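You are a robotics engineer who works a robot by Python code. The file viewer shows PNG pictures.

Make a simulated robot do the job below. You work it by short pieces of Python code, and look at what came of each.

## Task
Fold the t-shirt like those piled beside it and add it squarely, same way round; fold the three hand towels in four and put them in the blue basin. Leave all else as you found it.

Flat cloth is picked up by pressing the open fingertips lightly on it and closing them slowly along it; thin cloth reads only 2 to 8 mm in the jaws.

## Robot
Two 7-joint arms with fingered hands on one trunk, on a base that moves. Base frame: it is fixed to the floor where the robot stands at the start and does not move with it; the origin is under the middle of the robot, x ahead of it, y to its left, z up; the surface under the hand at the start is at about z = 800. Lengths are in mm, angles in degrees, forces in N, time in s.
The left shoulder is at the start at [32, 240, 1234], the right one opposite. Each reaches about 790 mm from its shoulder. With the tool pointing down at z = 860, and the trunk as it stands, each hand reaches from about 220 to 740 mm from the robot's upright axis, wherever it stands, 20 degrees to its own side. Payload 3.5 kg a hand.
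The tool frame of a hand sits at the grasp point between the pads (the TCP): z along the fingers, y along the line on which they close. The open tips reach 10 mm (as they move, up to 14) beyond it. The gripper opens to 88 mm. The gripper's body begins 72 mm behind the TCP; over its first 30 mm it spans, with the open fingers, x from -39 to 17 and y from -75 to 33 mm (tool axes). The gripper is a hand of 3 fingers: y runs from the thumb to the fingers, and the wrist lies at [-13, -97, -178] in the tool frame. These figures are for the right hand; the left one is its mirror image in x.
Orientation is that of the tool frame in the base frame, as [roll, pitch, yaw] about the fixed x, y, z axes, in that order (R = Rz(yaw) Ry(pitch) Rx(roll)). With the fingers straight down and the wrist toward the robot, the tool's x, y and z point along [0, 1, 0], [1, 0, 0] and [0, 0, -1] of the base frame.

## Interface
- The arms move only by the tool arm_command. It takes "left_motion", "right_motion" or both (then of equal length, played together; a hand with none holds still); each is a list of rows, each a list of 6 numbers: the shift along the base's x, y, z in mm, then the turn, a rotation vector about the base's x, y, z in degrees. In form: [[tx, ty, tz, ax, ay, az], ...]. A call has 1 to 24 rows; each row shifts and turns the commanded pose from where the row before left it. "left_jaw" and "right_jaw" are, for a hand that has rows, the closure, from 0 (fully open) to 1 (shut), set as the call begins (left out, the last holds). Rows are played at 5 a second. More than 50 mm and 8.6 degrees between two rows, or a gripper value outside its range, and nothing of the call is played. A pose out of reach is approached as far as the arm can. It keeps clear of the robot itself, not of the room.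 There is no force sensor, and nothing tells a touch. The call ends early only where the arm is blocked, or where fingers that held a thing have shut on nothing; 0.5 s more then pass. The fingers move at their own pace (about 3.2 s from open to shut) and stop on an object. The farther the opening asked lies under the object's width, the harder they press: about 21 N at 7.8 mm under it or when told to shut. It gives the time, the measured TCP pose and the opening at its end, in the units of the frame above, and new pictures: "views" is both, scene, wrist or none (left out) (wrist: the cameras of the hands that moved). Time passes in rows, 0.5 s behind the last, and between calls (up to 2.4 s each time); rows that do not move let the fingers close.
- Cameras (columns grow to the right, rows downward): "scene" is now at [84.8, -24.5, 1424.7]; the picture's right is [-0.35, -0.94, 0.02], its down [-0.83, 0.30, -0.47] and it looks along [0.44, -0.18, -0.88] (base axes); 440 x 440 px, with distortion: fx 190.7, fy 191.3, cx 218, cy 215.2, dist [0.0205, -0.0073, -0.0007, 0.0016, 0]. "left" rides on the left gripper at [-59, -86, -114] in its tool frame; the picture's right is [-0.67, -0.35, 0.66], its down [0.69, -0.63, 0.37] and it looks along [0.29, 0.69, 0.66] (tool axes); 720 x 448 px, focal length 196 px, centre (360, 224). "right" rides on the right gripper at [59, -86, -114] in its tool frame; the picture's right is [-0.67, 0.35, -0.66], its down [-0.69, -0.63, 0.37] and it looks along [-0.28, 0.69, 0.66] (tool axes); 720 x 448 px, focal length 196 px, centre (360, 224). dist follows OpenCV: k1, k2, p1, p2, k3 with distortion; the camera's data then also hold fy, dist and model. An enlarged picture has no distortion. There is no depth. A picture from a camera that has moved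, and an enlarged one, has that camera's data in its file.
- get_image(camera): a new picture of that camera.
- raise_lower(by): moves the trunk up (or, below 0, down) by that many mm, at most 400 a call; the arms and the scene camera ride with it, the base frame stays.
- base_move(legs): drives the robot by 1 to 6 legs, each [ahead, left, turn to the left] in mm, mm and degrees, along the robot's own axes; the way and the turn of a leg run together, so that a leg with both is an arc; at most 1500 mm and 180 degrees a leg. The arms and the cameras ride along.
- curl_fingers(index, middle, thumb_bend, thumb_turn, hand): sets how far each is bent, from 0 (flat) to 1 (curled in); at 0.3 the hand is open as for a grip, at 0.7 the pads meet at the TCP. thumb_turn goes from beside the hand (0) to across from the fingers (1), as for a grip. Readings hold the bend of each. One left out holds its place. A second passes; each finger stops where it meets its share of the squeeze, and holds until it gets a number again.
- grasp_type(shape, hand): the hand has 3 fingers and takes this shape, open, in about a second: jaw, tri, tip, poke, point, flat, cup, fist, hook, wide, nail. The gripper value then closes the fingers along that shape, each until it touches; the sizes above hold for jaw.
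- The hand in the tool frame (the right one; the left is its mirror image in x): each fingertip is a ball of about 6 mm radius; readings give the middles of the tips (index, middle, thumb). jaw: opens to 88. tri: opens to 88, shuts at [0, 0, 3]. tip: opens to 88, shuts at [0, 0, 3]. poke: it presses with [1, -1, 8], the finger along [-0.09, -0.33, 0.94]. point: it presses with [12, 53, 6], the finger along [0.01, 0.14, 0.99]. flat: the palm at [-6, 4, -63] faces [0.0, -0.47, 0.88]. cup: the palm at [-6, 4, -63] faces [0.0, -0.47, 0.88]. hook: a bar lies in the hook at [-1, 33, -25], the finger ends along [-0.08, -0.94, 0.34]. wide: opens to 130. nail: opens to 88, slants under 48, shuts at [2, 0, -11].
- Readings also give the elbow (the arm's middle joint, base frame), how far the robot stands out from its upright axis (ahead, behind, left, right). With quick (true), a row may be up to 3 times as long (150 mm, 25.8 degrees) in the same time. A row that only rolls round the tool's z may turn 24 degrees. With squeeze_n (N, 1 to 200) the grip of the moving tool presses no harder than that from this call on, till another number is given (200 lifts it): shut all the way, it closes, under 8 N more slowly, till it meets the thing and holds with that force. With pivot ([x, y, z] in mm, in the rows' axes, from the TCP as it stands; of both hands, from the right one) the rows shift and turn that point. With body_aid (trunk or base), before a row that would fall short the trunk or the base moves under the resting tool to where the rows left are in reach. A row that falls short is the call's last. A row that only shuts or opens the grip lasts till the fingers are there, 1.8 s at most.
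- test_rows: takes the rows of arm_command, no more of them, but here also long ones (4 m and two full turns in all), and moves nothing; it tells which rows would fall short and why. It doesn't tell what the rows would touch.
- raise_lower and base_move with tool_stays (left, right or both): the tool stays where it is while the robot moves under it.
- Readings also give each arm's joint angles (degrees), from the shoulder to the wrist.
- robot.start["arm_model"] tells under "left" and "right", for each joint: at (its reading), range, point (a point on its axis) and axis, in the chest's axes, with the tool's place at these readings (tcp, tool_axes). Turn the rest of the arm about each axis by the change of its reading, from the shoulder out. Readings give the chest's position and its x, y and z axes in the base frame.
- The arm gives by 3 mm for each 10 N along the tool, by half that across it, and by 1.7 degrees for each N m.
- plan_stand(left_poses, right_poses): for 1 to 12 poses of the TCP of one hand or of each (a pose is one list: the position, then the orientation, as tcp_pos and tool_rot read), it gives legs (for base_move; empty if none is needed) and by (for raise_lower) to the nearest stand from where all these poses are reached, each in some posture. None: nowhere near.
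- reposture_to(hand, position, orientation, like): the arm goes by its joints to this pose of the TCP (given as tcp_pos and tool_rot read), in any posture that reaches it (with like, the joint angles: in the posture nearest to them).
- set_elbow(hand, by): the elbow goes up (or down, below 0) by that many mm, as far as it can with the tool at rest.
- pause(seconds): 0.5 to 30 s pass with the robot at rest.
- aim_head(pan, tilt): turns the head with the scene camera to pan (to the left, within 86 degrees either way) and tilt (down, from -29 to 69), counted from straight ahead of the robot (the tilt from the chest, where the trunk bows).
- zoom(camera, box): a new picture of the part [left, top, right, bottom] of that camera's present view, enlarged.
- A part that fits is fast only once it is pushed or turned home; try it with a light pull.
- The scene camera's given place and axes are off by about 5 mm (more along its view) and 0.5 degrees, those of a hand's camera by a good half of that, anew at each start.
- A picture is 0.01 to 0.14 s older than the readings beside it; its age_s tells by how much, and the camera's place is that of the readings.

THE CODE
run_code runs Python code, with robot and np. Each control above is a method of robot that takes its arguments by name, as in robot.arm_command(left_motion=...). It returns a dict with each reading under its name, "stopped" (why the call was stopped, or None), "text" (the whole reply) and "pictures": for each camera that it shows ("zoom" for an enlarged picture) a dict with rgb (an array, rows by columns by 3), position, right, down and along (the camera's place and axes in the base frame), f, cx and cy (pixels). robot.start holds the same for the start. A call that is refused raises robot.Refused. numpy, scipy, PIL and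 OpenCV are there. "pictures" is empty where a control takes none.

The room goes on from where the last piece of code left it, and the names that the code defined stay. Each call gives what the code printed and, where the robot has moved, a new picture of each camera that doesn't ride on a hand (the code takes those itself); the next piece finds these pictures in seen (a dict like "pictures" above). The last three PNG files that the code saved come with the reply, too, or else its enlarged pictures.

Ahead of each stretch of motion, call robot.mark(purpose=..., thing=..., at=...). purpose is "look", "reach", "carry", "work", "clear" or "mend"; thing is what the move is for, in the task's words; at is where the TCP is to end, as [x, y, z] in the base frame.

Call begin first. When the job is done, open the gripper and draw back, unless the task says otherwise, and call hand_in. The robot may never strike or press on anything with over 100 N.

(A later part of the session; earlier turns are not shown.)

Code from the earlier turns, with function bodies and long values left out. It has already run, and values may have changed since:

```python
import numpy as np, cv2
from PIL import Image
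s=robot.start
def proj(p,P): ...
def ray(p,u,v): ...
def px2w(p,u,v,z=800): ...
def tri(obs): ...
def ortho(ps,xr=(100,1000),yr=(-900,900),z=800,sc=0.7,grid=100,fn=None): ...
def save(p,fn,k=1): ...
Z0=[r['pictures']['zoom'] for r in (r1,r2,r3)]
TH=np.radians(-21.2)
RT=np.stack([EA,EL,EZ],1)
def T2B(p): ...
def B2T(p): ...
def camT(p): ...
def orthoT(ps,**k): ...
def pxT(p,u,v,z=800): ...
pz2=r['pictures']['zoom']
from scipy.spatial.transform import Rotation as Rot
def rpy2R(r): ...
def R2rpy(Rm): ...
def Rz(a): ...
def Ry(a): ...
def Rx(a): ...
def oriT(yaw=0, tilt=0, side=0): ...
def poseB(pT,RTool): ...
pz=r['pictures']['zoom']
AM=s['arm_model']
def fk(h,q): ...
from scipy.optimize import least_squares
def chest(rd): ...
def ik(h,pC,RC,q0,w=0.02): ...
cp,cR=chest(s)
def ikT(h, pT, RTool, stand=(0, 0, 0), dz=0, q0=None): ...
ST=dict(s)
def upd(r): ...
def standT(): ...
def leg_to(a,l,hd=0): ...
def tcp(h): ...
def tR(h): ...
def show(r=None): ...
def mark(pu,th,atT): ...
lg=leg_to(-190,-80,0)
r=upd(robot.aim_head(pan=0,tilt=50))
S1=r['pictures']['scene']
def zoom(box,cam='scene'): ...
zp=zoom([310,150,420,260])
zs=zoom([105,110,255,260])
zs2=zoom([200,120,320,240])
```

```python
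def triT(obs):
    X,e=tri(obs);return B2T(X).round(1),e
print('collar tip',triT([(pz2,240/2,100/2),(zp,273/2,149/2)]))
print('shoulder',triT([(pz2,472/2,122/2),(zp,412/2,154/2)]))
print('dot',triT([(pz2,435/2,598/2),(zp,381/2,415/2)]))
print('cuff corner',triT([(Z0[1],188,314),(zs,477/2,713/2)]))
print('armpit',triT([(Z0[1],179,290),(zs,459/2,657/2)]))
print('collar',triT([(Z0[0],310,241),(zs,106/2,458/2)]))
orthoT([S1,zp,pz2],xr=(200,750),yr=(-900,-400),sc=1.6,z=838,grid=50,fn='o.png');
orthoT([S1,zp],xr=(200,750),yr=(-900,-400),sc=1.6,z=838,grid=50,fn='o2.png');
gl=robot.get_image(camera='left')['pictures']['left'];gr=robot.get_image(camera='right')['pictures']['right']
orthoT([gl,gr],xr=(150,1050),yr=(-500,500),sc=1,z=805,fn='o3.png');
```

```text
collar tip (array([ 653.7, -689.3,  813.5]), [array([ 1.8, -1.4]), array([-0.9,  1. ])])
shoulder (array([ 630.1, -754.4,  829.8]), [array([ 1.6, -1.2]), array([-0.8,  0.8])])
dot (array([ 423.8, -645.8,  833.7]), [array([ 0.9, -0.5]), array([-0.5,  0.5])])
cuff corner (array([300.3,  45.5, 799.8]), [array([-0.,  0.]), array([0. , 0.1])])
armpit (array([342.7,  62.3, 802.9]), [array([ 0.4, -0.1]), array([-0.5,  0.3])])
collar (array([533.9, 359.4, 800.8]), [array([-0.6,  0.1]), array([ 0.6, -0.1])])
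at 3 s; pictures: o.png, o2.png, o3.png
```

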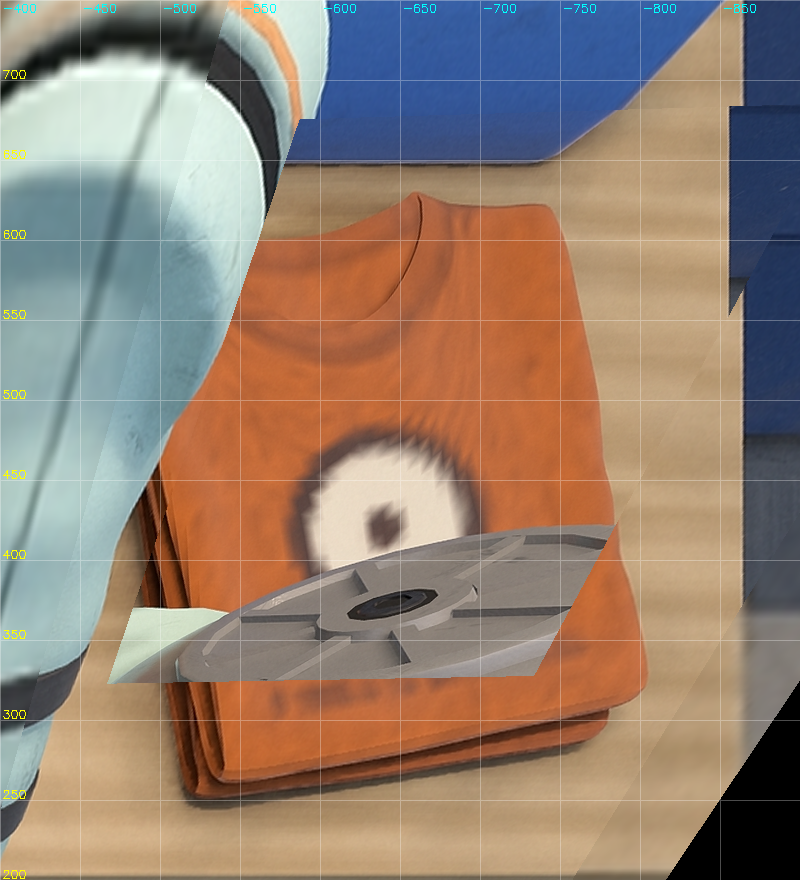

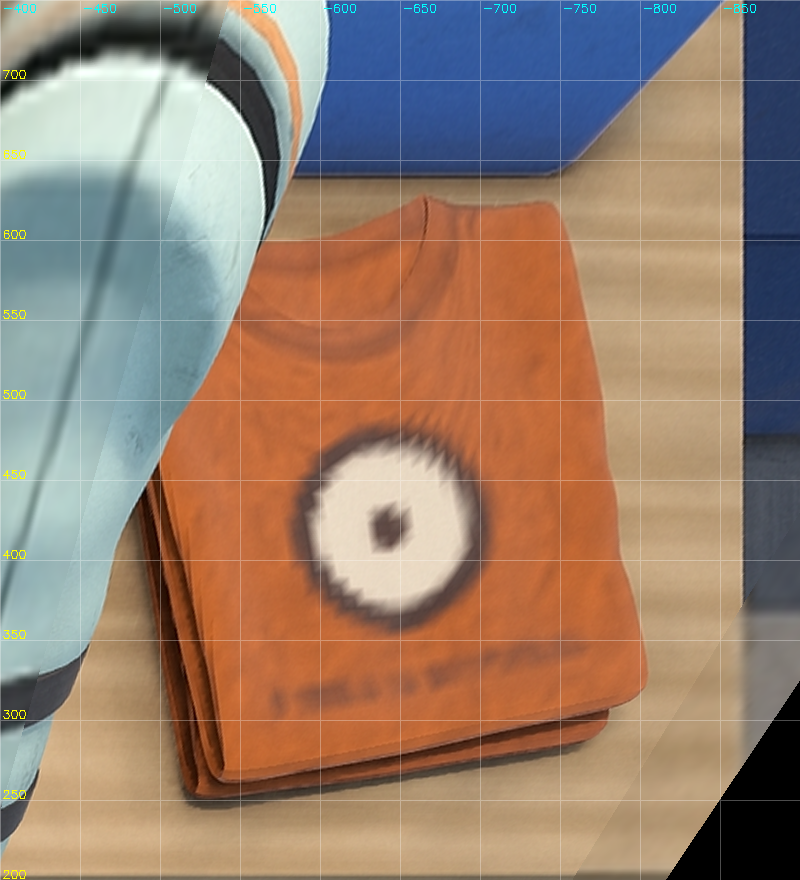

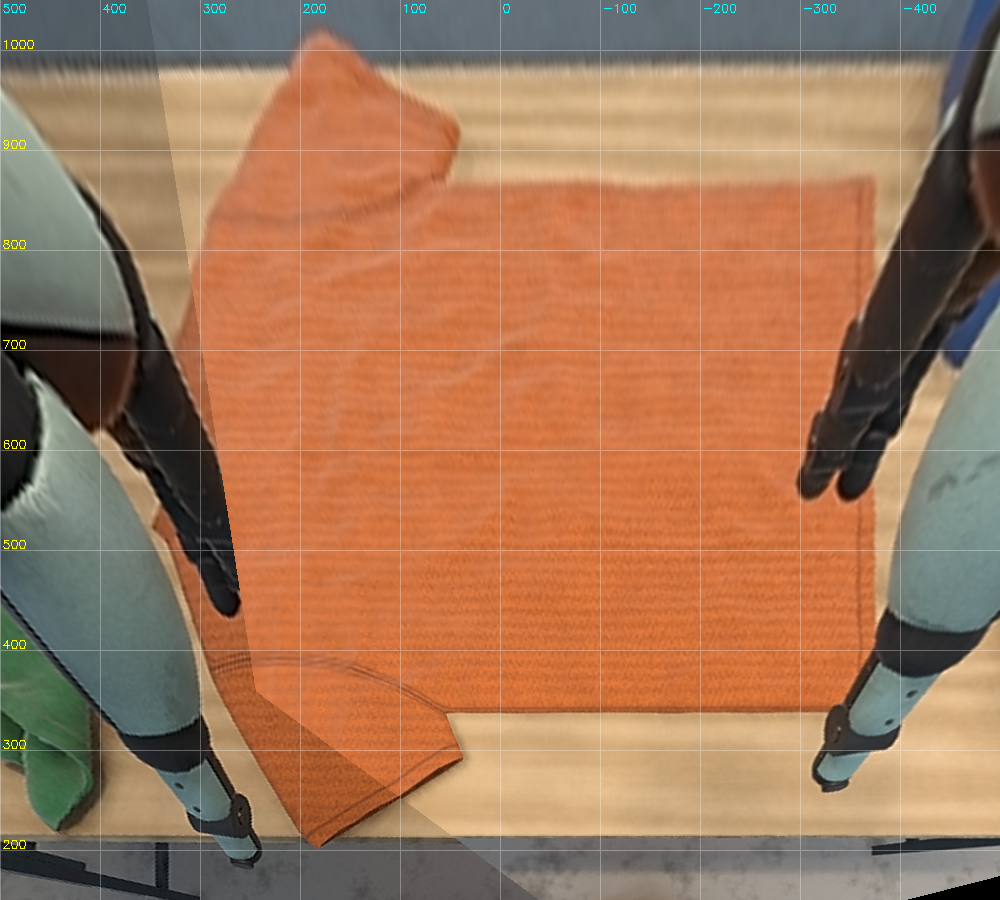

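```python
from scipy.spatial.transform import Slerp
from scipy.interpolate import PchipInterpolator
CMD={}
def sync(*hs):
    for h in (hs or('left','right')): CMD[h]=(tcp(h),tR(h))
sync()
def ang(Ra,Rb): return np.degrees(np.linalg.norm(Rot.from_matrix(Rb@Ra.T).as_rotvec()))
def plan(W,step=40,astep=7.5,smooth=True,nmin=1):
    # W: hand -> list of (pos,R or None); same number of waypoints for both
    hs=list(W);K=len(W[hs[0]]);P={};Q={}
    for h in hs:
        P[h]=[CMD[h][0]];Q[h]=[CMD[h][1]]
        for w in W[h]:
            P[h].append(np.array(w[0],float) if w[0] is not None else P[h][-1]);Q[h].append(w[1] if len(w)>1 and w[1] is not None else Q[h][-1])
    st=np.broadcast_to(step,(K,))
    d=[max(1e-3,max(max(np.linalg.norm(P[h][i+1]-P[h][i])/st[i],ang(Q[h][i],Q[h][i+1])/astep) for h in hs)) for i in range(K)]
    t=np.r_[0,np.cumsum(d)];n=max(nmin,int(np.ceil(t[-1]-1e-6)))
    while True:
        ts=np.linspace(0,t[-1],n+1);out={};ok=True
        for h in hs:
            PP=np.array(P[h])
            pp=PchipInterpolator(t,PP)(ts) if smooth and K>1 else np.stack([np.interp(ts,t,PP[:,j]) for j in range(3)],1)
            rr=Slerp(t,Rot.from_matrix(np.array(Q[h])))(np.clip(ts,0,t[-1])).as_matrix()
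            out[h]=(pp,rr)
            if np.linalg.norm(np.diff(pp,axis=0),axis=1).max()>49.5 or max(ang(rr[i],rr[i+1]) for i in range(n))>8.5: ok=False
        if ok: return out
        n+=1
def rows_of(pp,rr):
    return [[float(v) for v in np.r_[RT@(pp[i+1]-pp[i]),RT@np.degrees(Rot.from_matrix(rr[i+1]@rr[i].T).as_rotvec())]] for i in range(len(pp)-1)]
def check(pl):
    kw={}
    for h,(pp,rr) in pl.items():
        n=len(pp)-1;idx=np.unique(np.linspace(0,n,min(n,24)+1).round().astype(int))
        kw[h+'_motion']=rows_of(pp[idx],rr[idx])
    print(robot.test_rows(**kw)['text'])
def run(pl,jaw=None,views=None,**extra):
    hs=list(pl);n=len(pl[hs[0]][0])-1;nc=int(np.ceil(n/24));b=np.linspace(0,n,nc+1).round().astype(int)
    for c in range(nc):
        kw=dict(extra)
        for h in hs:
            pp,rr=pl[h];kw[h+'_motion']=rows_of(pp[b[c]:b[c+1]+1],rr[b[c]:b[c+1]+1])
            if jaw and h in jaw and c==0: kw[h+'_jaw']=float(jaw[h])
        if views and c==nc-1: kw['views']=views
        r=upd(robot.arm_command(**kw))
        for h in hs: CMD[h]=(pl[h][0][b[c+1]].copy(),pl[h][1][b[c+1]].copy())
        if r.get('stopped'):
            print('STOPPED:',r['stopped']);sync(*hs);return r
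    for h in hs:
        e=tcp(h)-CMD[h][0]
        if np.linalg.norm(e)>8: print('OFF',h,e.round(1),r['text'][:300])
    return r
def go(L=None,R=None,jl=None,jr=None,views=None,step=40,astep=7.5,smooth=True,nmin=1,test=False,**extra):
    W={}
    if L is not None: W['left']=L
    if R is not None: W['right']=R
    pl=plan(W,step,astep,smooth,nmin)
    if test: check(pl);return pl
    jaw={h:j for h,j in(('left',jl),('right',jr)) if j is not None}
    return run(pl,jaw,views,**extra)
def err():
    for h in('left','right'): print(h,'meas-cmd',(tcp(h)-CMD[h][0]).round(1),'ang',round(ang(tR(h),CMD[h][1]),1),'gap',ST[h+'_finger_gap'],'tips',ST[h+'_fingertips'])
def tipsT(h): return np.array(ST[h+'_fingertips'])@tR(h).T+tcp(h)
Lw=[([250,183,880],oriT(-10)),([258,183,832],oriT(-10))]
Rw=[([358,-338,880],oriT(0)),([366,-343,832],oriT(0))]
go(Lw,Rw,test=True)
mark('reach','t-shirt',[258,183,812])
r=go(Lw,Rw,jl=0.42,jr=0.42,views='both');show(r);err()
G=r['pictures'];save(G['left'],'l.png',1.5);save(G['right'],'r.png',1.5)
```

```text
every row is in reach
left fingertips at the last pose, as now bent (base frame): [[345.0, 48.0, 830.0], [353.0, 59.0, 829.0], [263.0, 103.0, 831.0]]
right fingertips at the last pose, as now bent (base frame): [[264.0, -465.0, 830.0], [260.0, -478.0, 829.0], [170.0, -434.0, 831.0]]
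t 5.7 stand [-185.3  -76.2    0.1] chest [-202.  -78. 1236.]
left [256.8 182.7 831.7] z [-0.  0. -1.] y [ 0.99 -0.17 -0.  ] gap 50.7 elb [-115.  242.  945.] q [6, 16, -1, 107, 42, -85, 23] bend [0.47, 0.47, 0.47, 1.0]
right [ 365.8 -343.3  832. ] z [-0.   -0.01 -1.  ] y [ 1.  0. -0.] gap 50.7 elb [ -11. -416.  987.] q [26, 23, -11, 82, 38, -76, 37] bend [0.47, 0.47, 0.47, 1.0]
left meas-cmd [-1.2 -0.3 -0.3] ang 0.3 gap 50.7 tips [[-4.6, 31.3, 4.1], [8.7, 30.6, 2.8], [-0.4, -32.1, 1.3]]
right meas-cmd [-0.2 -0.3  0. ] ang 0.3 gap 50.7 tips [[4.2, 31.6, 2.8], [-8.9, 32.0, 3.5], [0.2, -31.7, 1.8]]
at 6 s; pictures: scene, l.png, r.png
```

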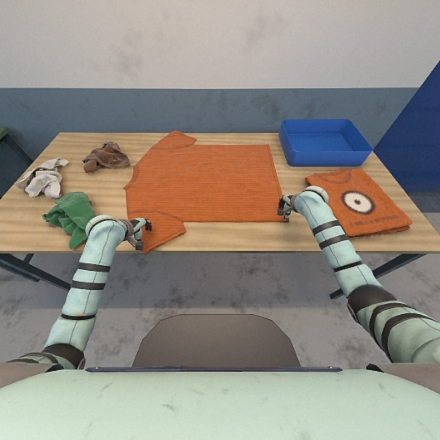

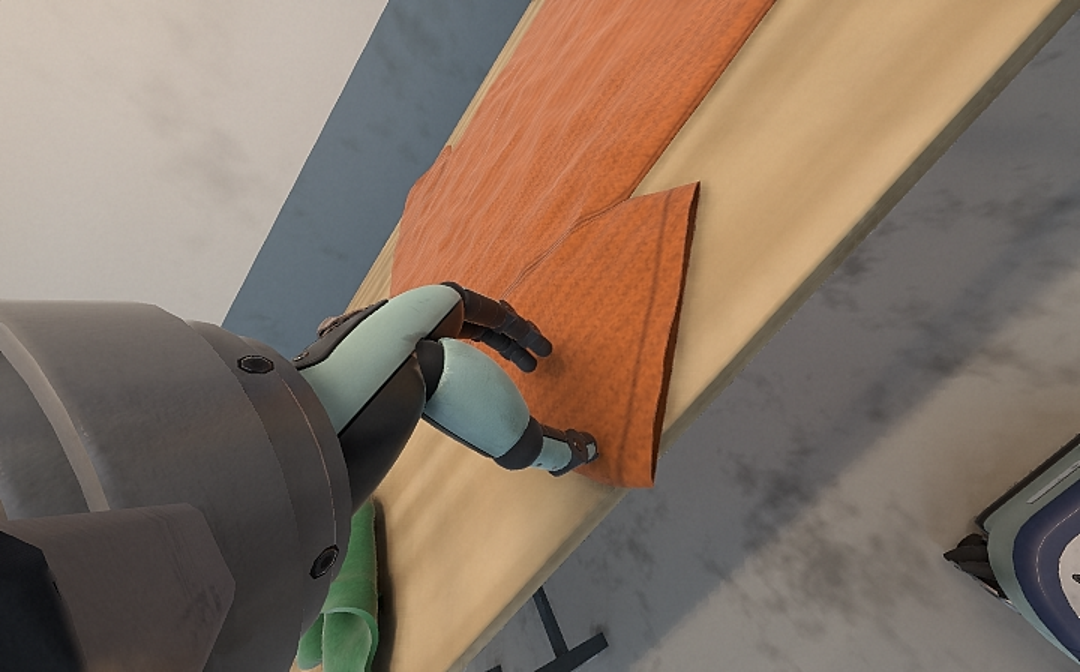

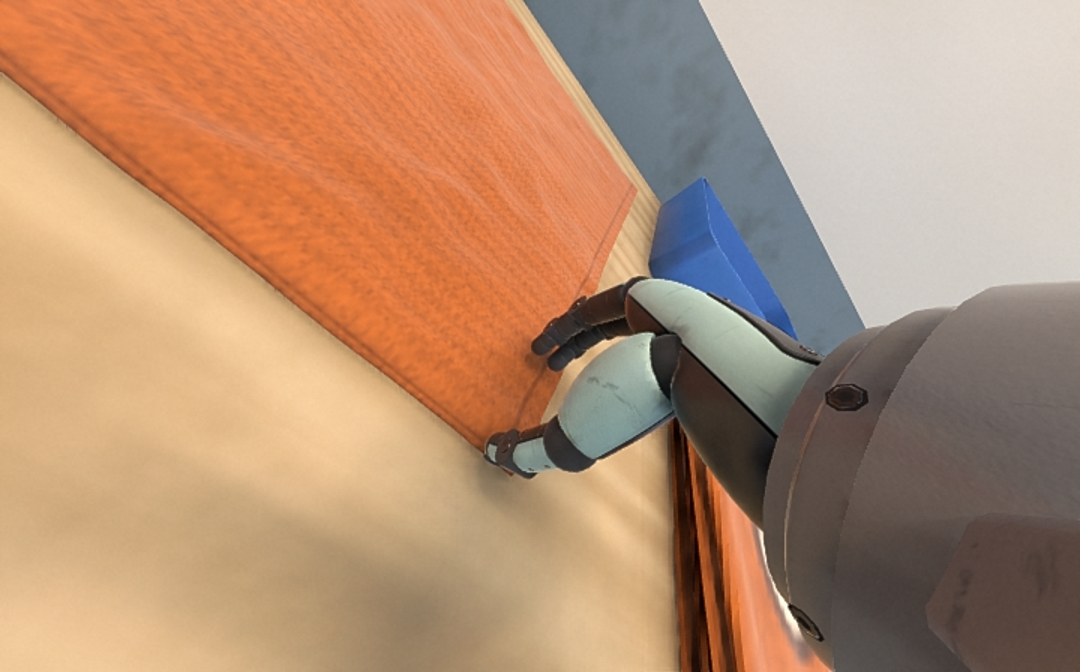

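```python
def closeup(p,c,z=802,half=110,sc=3,hands=(),pts=(),grid=20):
    xr=(c[0]-half,c[0]+half);yr=(c[1]-half,c[1]+half)
    orthoT(p,xr=xr,yr=yr,z=z,sc=sc,grid=grid,fn='_t.png');im=np.array(Image.open('_t.png'))
    q=[t for h in hands for t in tipsT(h)]+list(pts)
    for t in q: cv2.circle(im,(int((yr[1]-t[1])*sc),int((xr[1]-t[0])*sc)),int(6*sc),(0,255,0),1)
    return im
a=closeup(G['left'],tcp('left'),hands=['left']);b=closeup(G['right'],tcp('right'),hands=['right'])
Image.fromarray(np.hstack([a,b])).save('o.png')
def zscan(p1,p2,xr,yr,zs_=np.arange(788,816,2)):
    out=[]
    for z in zs_:
        A=orthoT(p1,xr=xr,yr=yr,z=z,sc=1.5,grid=0).astype(float);B=orthoT(p2,xr=xr,yr=yr,z=z,sc=1.5,grid=0).astype(float)
        f=lambda I:(lambda g:cv2.GaussianBlur(g,(0,0),1.5)-cv2.GaussianBlur(g,(0,0),10))(I[...,1])
        A=f(A);B=f(B);out.append((int(z),round(float(np.corrcoef(A.ravel(),B.ravel())[0,1]),2)))
    return out
print(zscan(gl,G['left'],(240,400),(0,120)))
print(zscan(gr,G['right'],(290,420),(-280,-150)))
save(gl,'l.png',1.5)
```

```text
[(788, 0.58), (790, 0.63), (792, 0.67), (794, 0.74), (796, 0.8), (798, 0.86), (800, 0.87), (802, 0.83), (804, 0.76), (806, 0.68), (808, 0.61), (810, 0.52), (812, 0.45), (814, 0.38)]
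[(788, 0.32), (790, 0.33), (792, 0.34), (794, 0.36), (796, 0.37), (798, 0.39), (800, 0.4), (802, 0.41), (804, 0.42), (806, 0.43), (808, 0.43), (810, 0.42), (812, 0.4), (814, 0.39)]
at 6 s; pictures: _t.png, o.png, l.png
```

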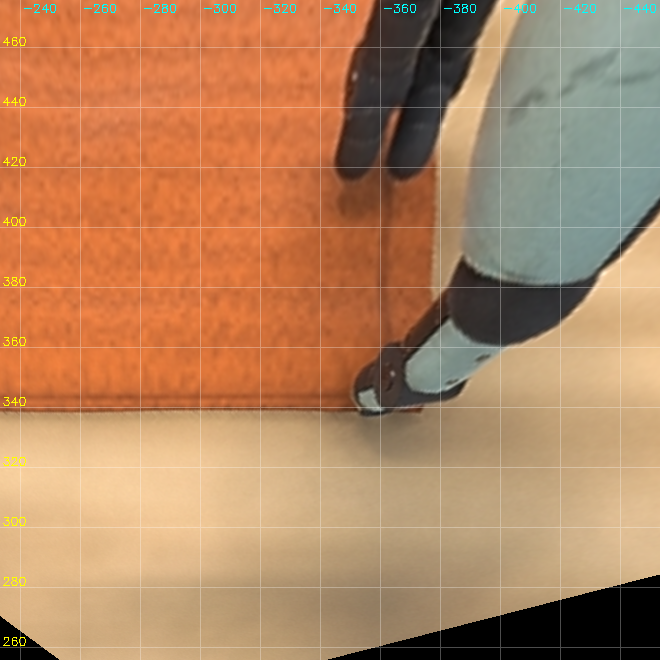

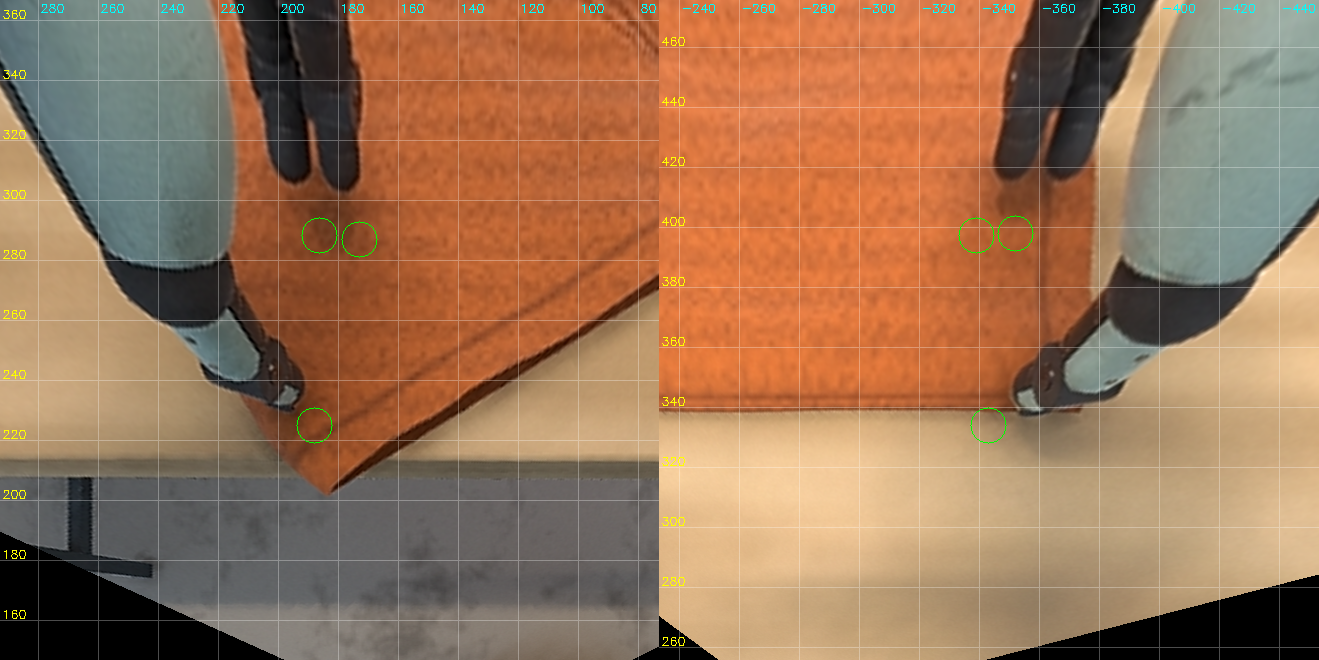

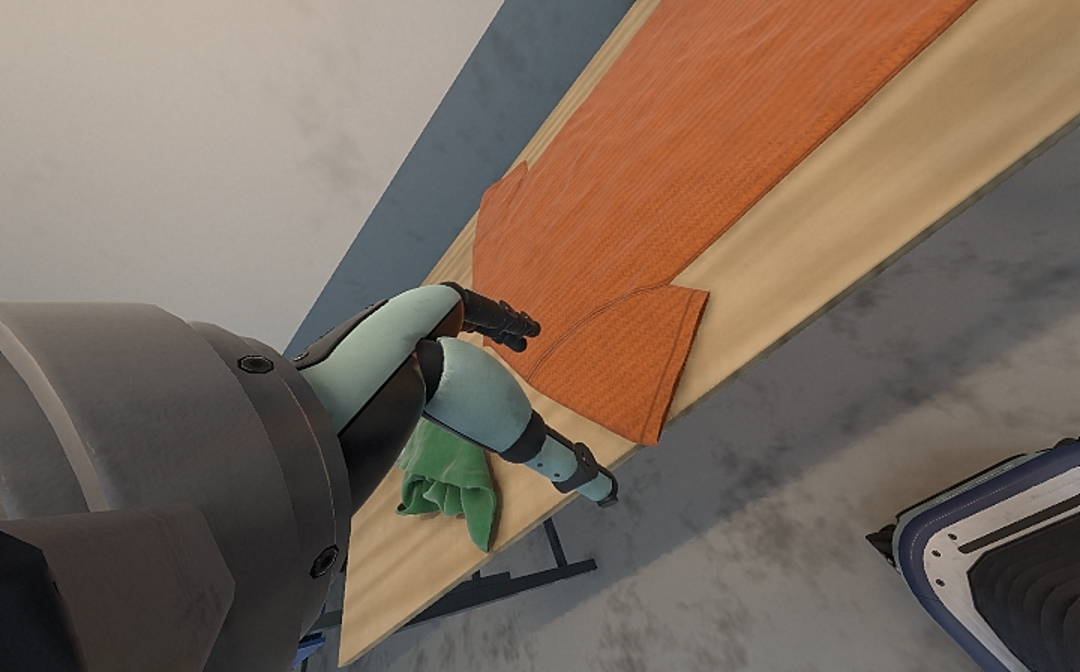

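```python
r=go([([256,182,807.5],)],[([366,-352,807.5],)],step=9,views='both');show(r);err()
```

```text
t 6.8 stand [-185.3  -76.2    0.1] chest [-204.  -78. 1237.]
left [255.  181.5 810.9] z [ 0.  0. -1.] y [ 0.99 -0.17  0.  ] gap 51.1 elb [-121.  240.  944.] q [5, 16, -3, 104, 40, -79, 20] bend [0.46, 0.47, 0.47, 1.0]
right [ 365.5 -351.   811.3] z [ 0.01 -0.   -1.  ] y [1.   0.   0.01] gap 51.1 elb [ -15. -419.  986.] q [25, 23, -12, 78, 36, -70, 35] bend [0.46, 0.47, 0.47, 1.0]
left meas-cmd [-1.  -0.5  3.4] ang 0.3 gap 51.1 tips [[-5.3, 32.0, 2.7], [8.7, 30.6, 2.8], [-0.4, -32.1, 1.3]]
right meas-cmd [-0.5  1.   3.8] ang 0.5 gap 51.1 tips [[4.2, 31.6, 2.8], [-8.9, 32.0, 3.5], [0.2, -31.7, 1.8]]
at 7 s; pictures: scene
```

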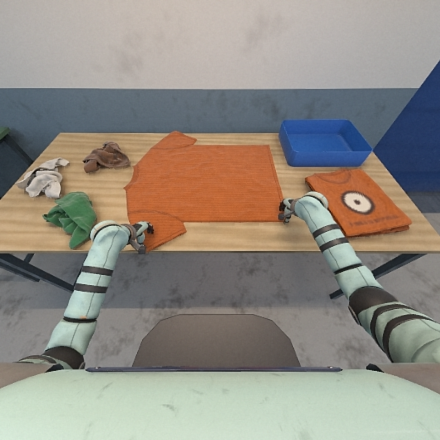

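```python
r=go([([256,182,809],)],[([366,-352,809],)],jl=1,jr=1,nmin=9,views='both');show(r);err()
def tipzoom(h,half=70):
    p=robot.get_image(camera=h)['pictures'][h];u,v=proj(p,T2B(tcp(h)))
    return zoom([u-half*1.6,v-half,u+half*1.6,v+half],h)
def tips2(fn='o.png',half=70,hs=('left','right')):
    Image.fromarray(np.hstack([tipzoom(h,half)['rgb'] for h in hs])).save(fn)
tips2()
```

```text
t 11.3 stand [-185.3  -76.2    0.1] chest [-203.  -79. 1236.]
left [255.2 180.8 811.8] z [ 0.  0. -1.] y [ 0.99 -0.17  0.  ] gap 0.0 elb [-120.  241.  944.] q [6, 16, -3, 104, 40, -80, 21] bend [0.7, 0.71, 0.7, 1.0]
right [ 365.8 -352.2  811.5] z [ 0.   -0.01 -1.  ] y [1. 0. 0.] gap 3.0 elb [ -14. -418.  987.] q [25, 23, -12, 78, 37, -70, 35] bend [0.7, 0.68, 0.71, 1.0]
left meas-cmd [-0.8 -1.2  2.8] ang 0.2 gap 0.0 tips [[-5.0, 3.2, 4.4], [8.3, 2.7, 3.9], [0.0, -7.4, 2.6]]
right meas-cmd [-0.2 -0.2  2.5] ang 0.3 gap 3.0 tips [[3.0, 8.2, 3.2], [-7.7, 8.3, 2.5], [0.1, -6.2, 2.3]]
at 11 s; pictures: scene, o.png
```

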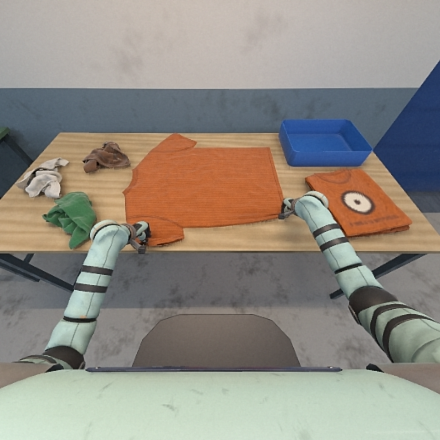

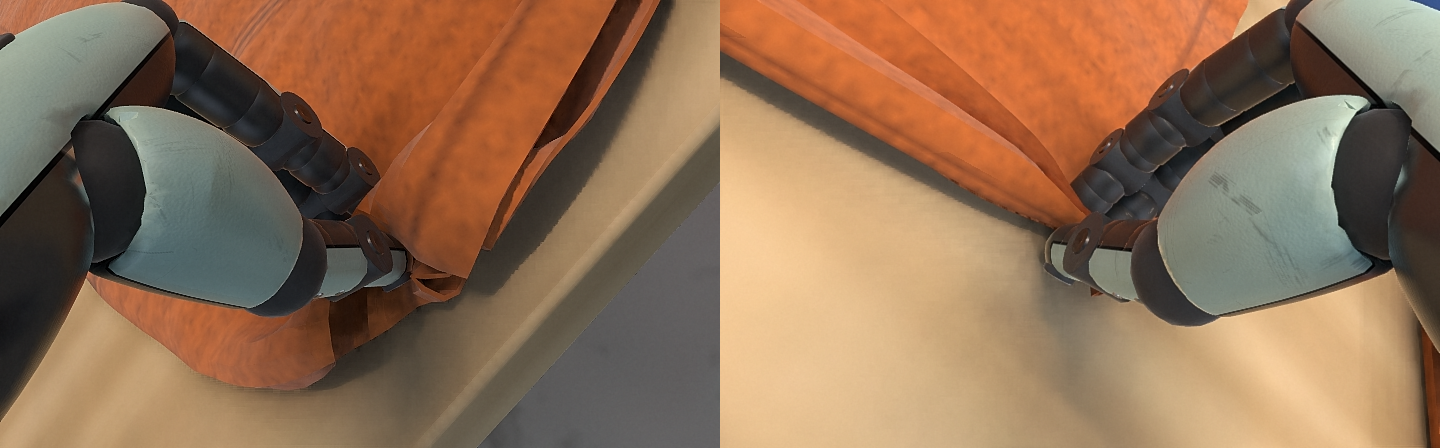

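```python
def w2px(p,pT): return proj(p,T2B(pT))
def survey(xr,yr,z=802,sc=1.2,fn='o.png',grid=50,tile=110):
    p=robot.get_image(camera='scene')['pictures']['scene']
    g=np.array([[a,l,z] for a in np.linspace(*xr,7) for l in np.linspace(*yr,7)])
    uv=proj(p,g@RT.T);uv=uv[~np.isnan(uv[:,0])]
    u0,v0=np.clip(uv.min(0)-3,0,440);u1,v1=np.clip(uv.max(0)+3,0,440)
    nu=max(1,int(np.ceil((u1-u0)/tile)));nv=max(1,int(np.ceil((v1-v0)/tile)));ps=[p]
    sz=int(min(440,max((u1-u0)/nu,(v1-v0)/nv)+14))
    for i in range(nu):
        for j in range(nv):
            cu=u0+(i+.5)*(u1-u0)/nu;cv=v0+(j+.5)*(v1-v0)/nv
            a=int(np.clip(cu-sz/2,0,440-sz));b=int(np.clip(cv-sz/2,0,440-sz))
            ps.append(zoom([a,b,a+sz,b+sz]))
    orthoT(ps,xr=xr,yr=yr,z=z,sc=sc,grid=grid,fn=fn);return ps
def wrist2(fn='w.png',k=1):
    ims=[robot.get_image(camera=h)['pictures'][h] for h in('left','right')]
    im=Image.fromarray(np.hstack([p['rgb'] for p in ims]));im.resize((int(im.width*k),int(im.height*k)),Image.BICUBIC).save(fn);return ims
ps=survey((150,1050),(-500,450),sc=1.0);wrist2();
```

```text
at 11 s; pictures: o.png, w.png
```

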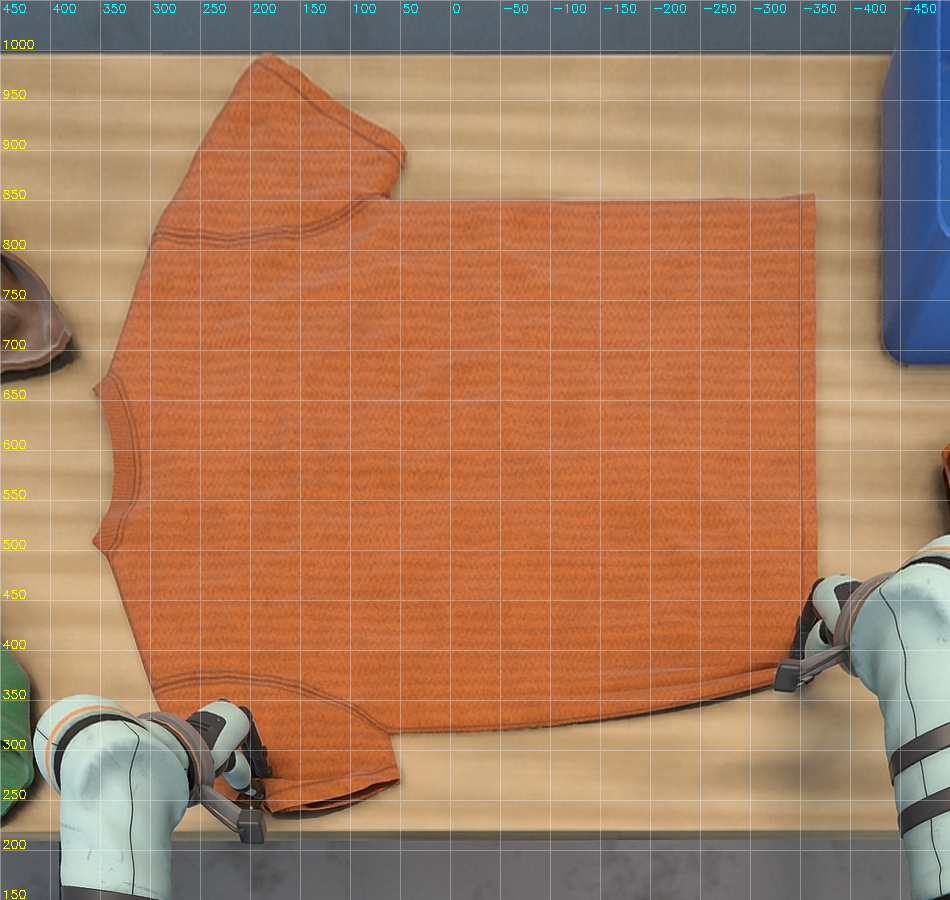

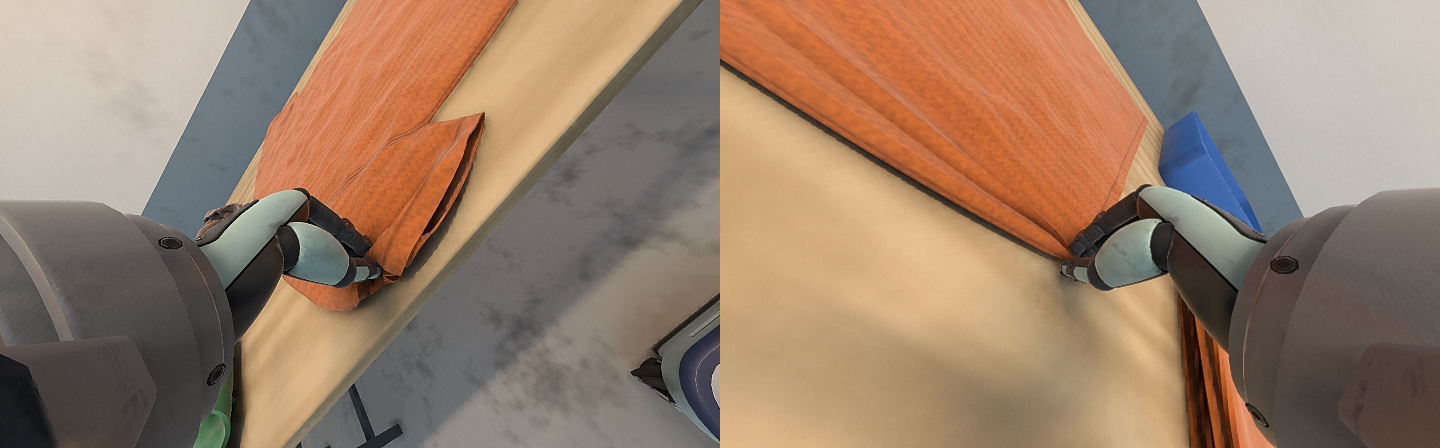

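```python
Lw=[([248,182,828],),([200,182,842],),([55,182,846],)]
Rw=[([358,-352,826],),([310,-352,834],),([165,-352,836],)]
go(Lw,Rw,test=True)
mark('work','t-shirt',[55,182,846])
r=go(Lw,Rw,step=[10,22,24]);show(r);err()
ps=survey((0,900),(-500,450),sc=1.0);wrist2();
```

```text
every row is in reach
left fingertips at the last pose, as now bent (base frame): [[116.0, 144.0, 842.0], [123.0, 155.0, 842.0], [111.0, 154.0, 843.0]]
right fingertips at the last pose, as now bent (base frame): [[34.0, -388.0, 833.0], [30.0, -398.0, 833.0], [20.0, -385.0, 834.0]]
t 14.0 stand [-185.3  -76.2    0.1] chest [-203.  -78. 1237.]
left [ 52.9 180.9 847.1] z [-0.  0. -1.] y [ 0.99 -0.17 -0.  ] gap 0.0 elb [-324.  233.  985.] q [-32, 16, -3, 140, 39, -79, 18] bend [0.7, 0.71, 0.7, 1.0]
right [ 163.6 -351.9  836.7] z [-0.  0. -1.] y [ 1.  0. -0.] gap 3.0 elb [-204. -448.  964.] q [-10, 26, -9, 124, 36, -83, 44] bend [0.7, 0.68, 0.71, 1.0]
left meas-cmd [-2.1 -1.1  1.1] ang 0.3 gap 0.0 tips [[-5.0, 3.2, 4.4], [8.1, 1.6, 4.1], [0.0, -7.4, 2.6]]
right meas-cmd [-1.4  0.1  0.7] ang 0.3 gap 3.0 tips [[3.0, 8.2, 3.2], [-7.7, 8.3, 2.5], [0.1, -6.2, 2.3]]
at 15 s; pictures: scene, o.png, w.png
```

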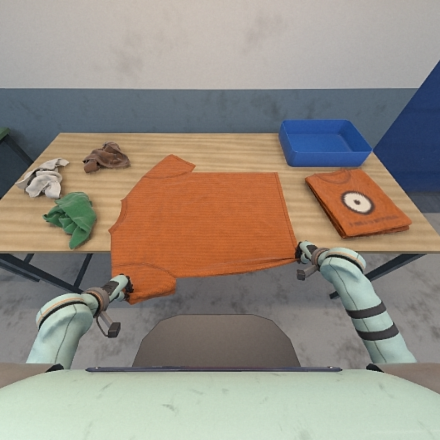

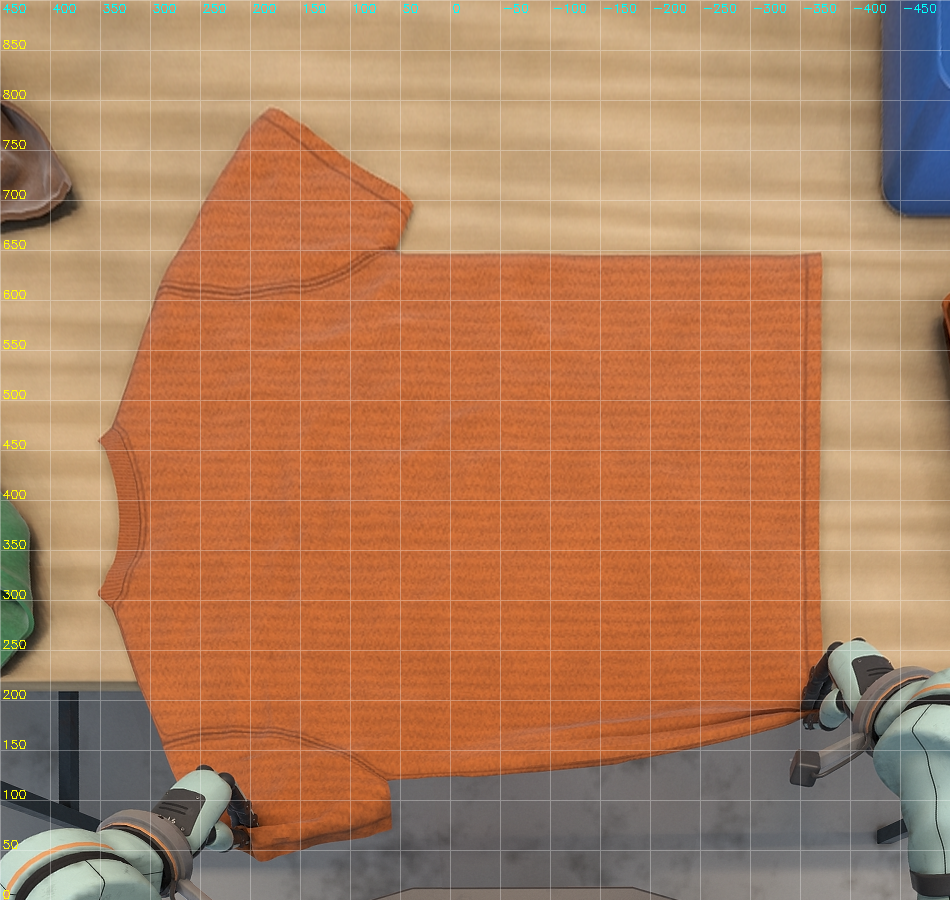

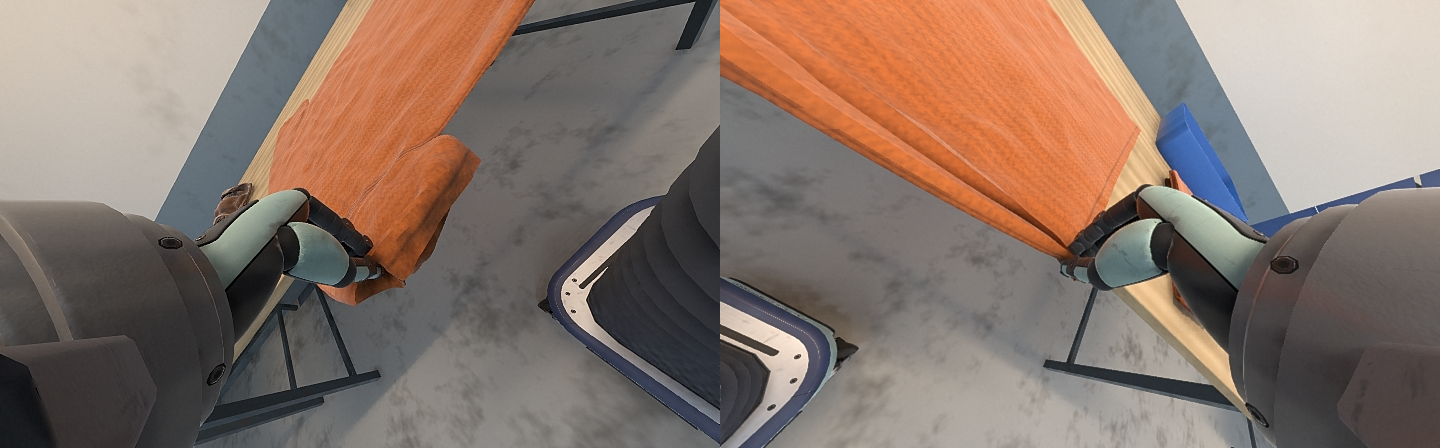

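```python
def arcw(p0,p1,h,R0_,R1_,n=7,z0=803):
    p0=np.array(p0,float);p1=np.array(p1,float);out=[]
    sl=Slerp([0,1],Rot.from_matrix([R0_,R1_]))
    for t in np.linspace(0,1,n+1)[1:]:
        s_=(1-np.cos(np.pi*t))/2*0.5+t*0.5
        p=p0+(p1-p0)*s_;p[2]=p0[2]+(p1[2]-p0[2])*t+(h-(p0[2]+p1[2])/2)*np.sin(np.pi*t)
        out.append((p,sl(t).as_matrix()))
    return out
Lw=arcw(CMD['left'][0],[412,182,835],945,CMD['left'][1],oriT(0,-25))
Rw=arcw(CMD['right'][0],[303,-352,830],866,CMD['right'][1],oriT(0,-25))
go(Lw,Rw,test=True)
mark('work','t-shirt',[412,182,835])
r=go(Lw,Rw,step=24);show(r);err()
ps=survey((100,850),(-500,450),sc=1.2);wrist2();
```

```text
every row is in reach
left fingertips at the last pose, as now bent (base frame): [[448.0, 16.0, 830.0], [452.0, 28.0, 831.0], [442.0, 25.0, 835.0]]
right fingertips at the last pose, as now bent (base frame): [[161.0, -437.0, 824.0], [157.0, -447.0, 824.0], [148.0, -435.0, 831.0]]
t 19.7 stand [-185.3  -76.2    0.1] chest [-202.  -78. 1236.]
left [411.2 181.4 835.5] z [-0.42 -0.   -0.91] y [ 0.91 -0.   -0.42] gap 0.0 elb [ 115.  198. 1094.] q [57, 18, -8, 31, 48, -85, 28] bend [0.7, 0.71, 0.7, 1.0]
right [ 302.4 -351.9  830.4] z [-0.42  0.   -0.91] y [ 0.91 -0.   -0.42] gap 2.6 elb [   7. -414.  998.] q [30, 23, -8, 80, 59, -110, 48] bend [0.7, 0.69, 0.71, 1.0]
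left meas-cmd [-0.8 -0.6  0.5] ang 0.2 gap 0.0 tips [[-5.0, 3.2, 4.4], [8.1, 1.6, 4.1], [0.0, -7.4, 2.6]]
right meas-cmd [-0.6  0.1  0.4] ang 0.1 gap 2.6 tips [[2.6, 6.3, 2.0], [-8.0, 8.2, 2.2], [0.1, -6.2, 2.3]]
at 20 s; pictures: scene, o.png, w.png
```

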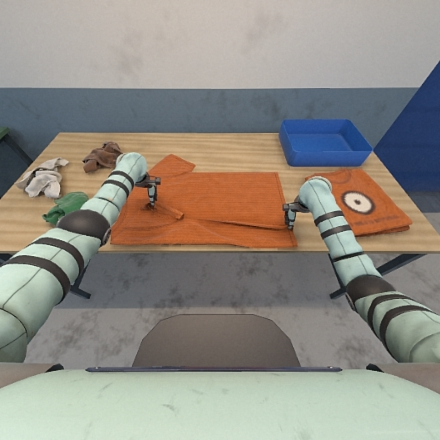

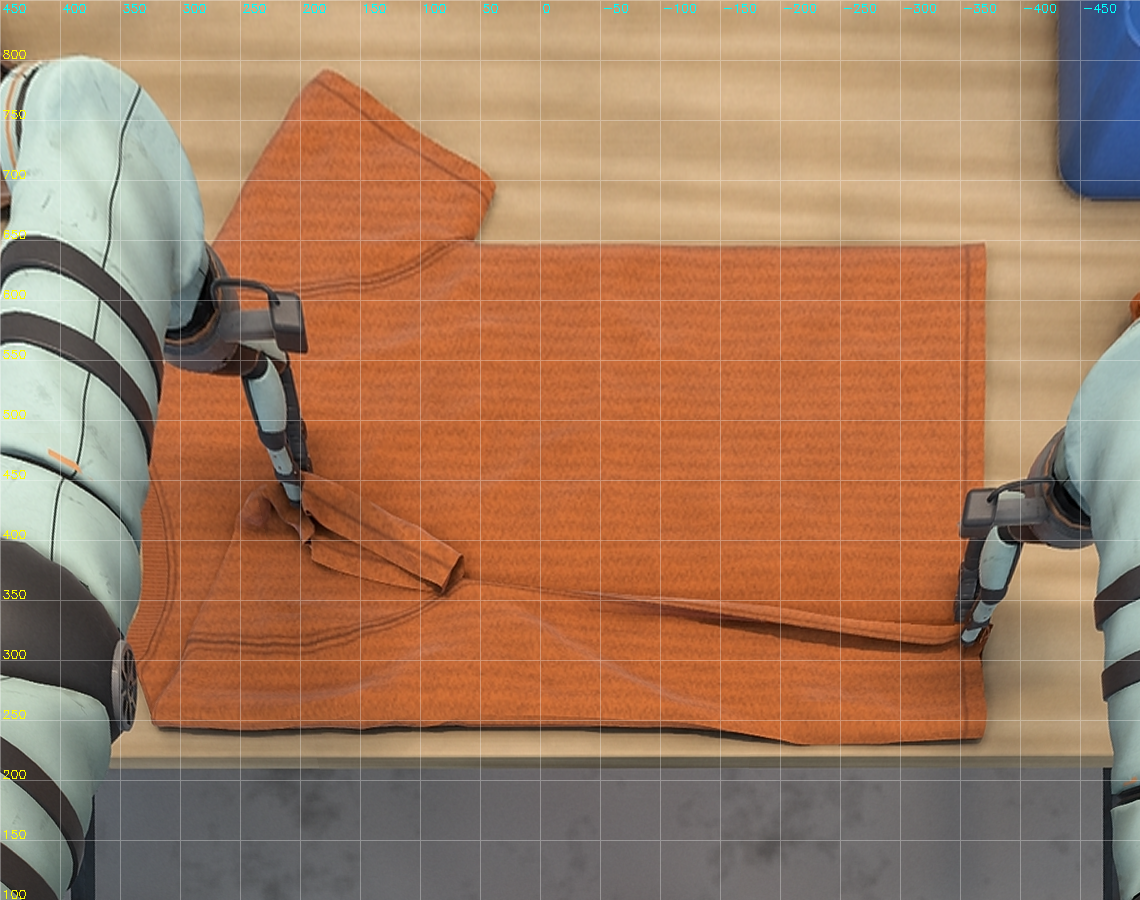

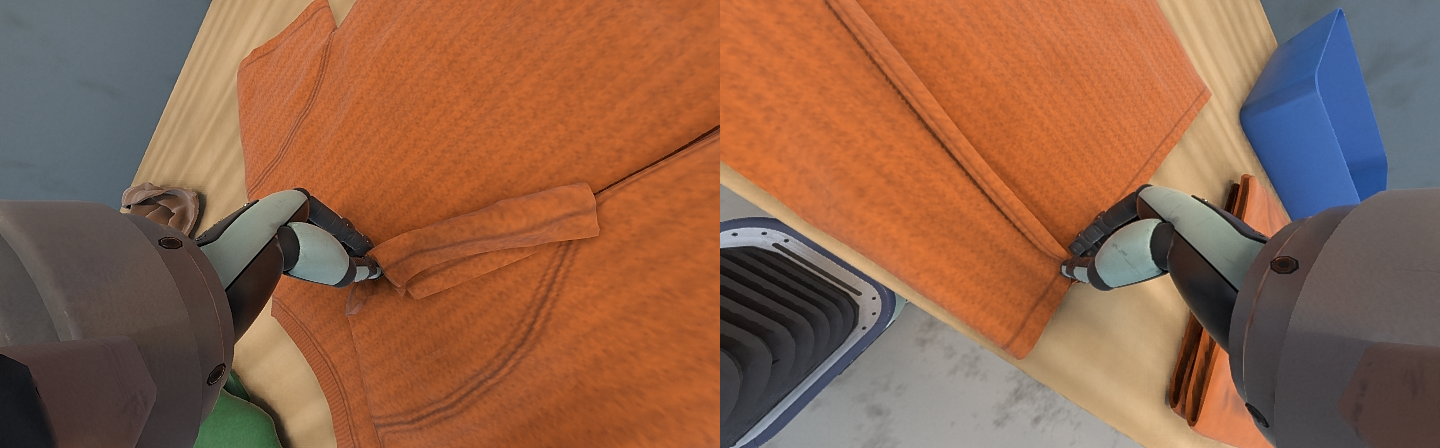

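```python
r=go([([417,182,828],)],[([325,-352,826],)],step=12)
mark('clear','t-shirt',[470,182,900])
r=go([([425,182,830],)],[([333,-352,828],)],jl=0.5,jr=0.5,nmin=5)
r=go([([450,182,845],),([480,182,910],oriT(0,-10))],[([358,-352,843],),([390,-352,910],oriT(0,-10))],step=25)
show(r)
ps=survey((100,850),(-500,450),sc=1.2);wrist2();
```

```text
OFF left [-59.7   0.6 -78.6] t: 23.4
left_tcp_pos: [457.9, 18.2, 831.4]
left_tool_rot: [-155.3, -0.3, 68.8]
left_finger_gap: 45.1
left_shape: jaw
left_bend: [0.49, 0.5, 0.51, 1.0]
left_fingertips: [[-4.3, 27.7, 3.3], [9.0, 28.4, 3.1], [-0.1, -29.1, 3.3]]
left_joint angles: [66.2, 16.3, -9.6, 12.1, 46.5, -73.3, 19.6]
left_elbow:
OFF right [-40.5  -0.2 -71.9] t: 23.4
left_tcp_pos: [457.9, 18.2, 831.4]
left_tool_rot: [-155.3, -0.3, 68.8]
left_finger_gap: 45.1
left_shape: jaw
left_bend: [0.49, 0.5, 0.51, 1.0]
left_fingertips: [[-4.3, 27.7, 3.3], [9.0, 28.4, 3.1], [-0.1, -29.1, 3.3]]
left_joint angles: [66.2, 16.3, -9.6, 12.1, 46.5, -73.3, 19.6]
left_elbow:
t 23.4 stand [-185.3  -76.2    0.1] chest [-201.  -78. 1237.]
left [420.3 182.6 831.4] z [-0.42  0.   -0.91] y [ 0.91  0.   -0.42] gap 45.1 elb [ 137.  179. 1135.] q [66, 16, -10, 12, 46, -73, 20] bend [0.49, 0.5, 0.51, 1.0]
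right [ 349.5 -352.2  838.1] z [-0.42  0.   -0.91] y [ 0.91 -0.   -0.42] gap 42.9 elb [  51. -402. 1028.] q [39, 22, -9, 65, 57, -104, 42] bend [0.5, 0.5, 0.52, 1.0]
at 23 s; pictures: scene, o.png, w.png
```

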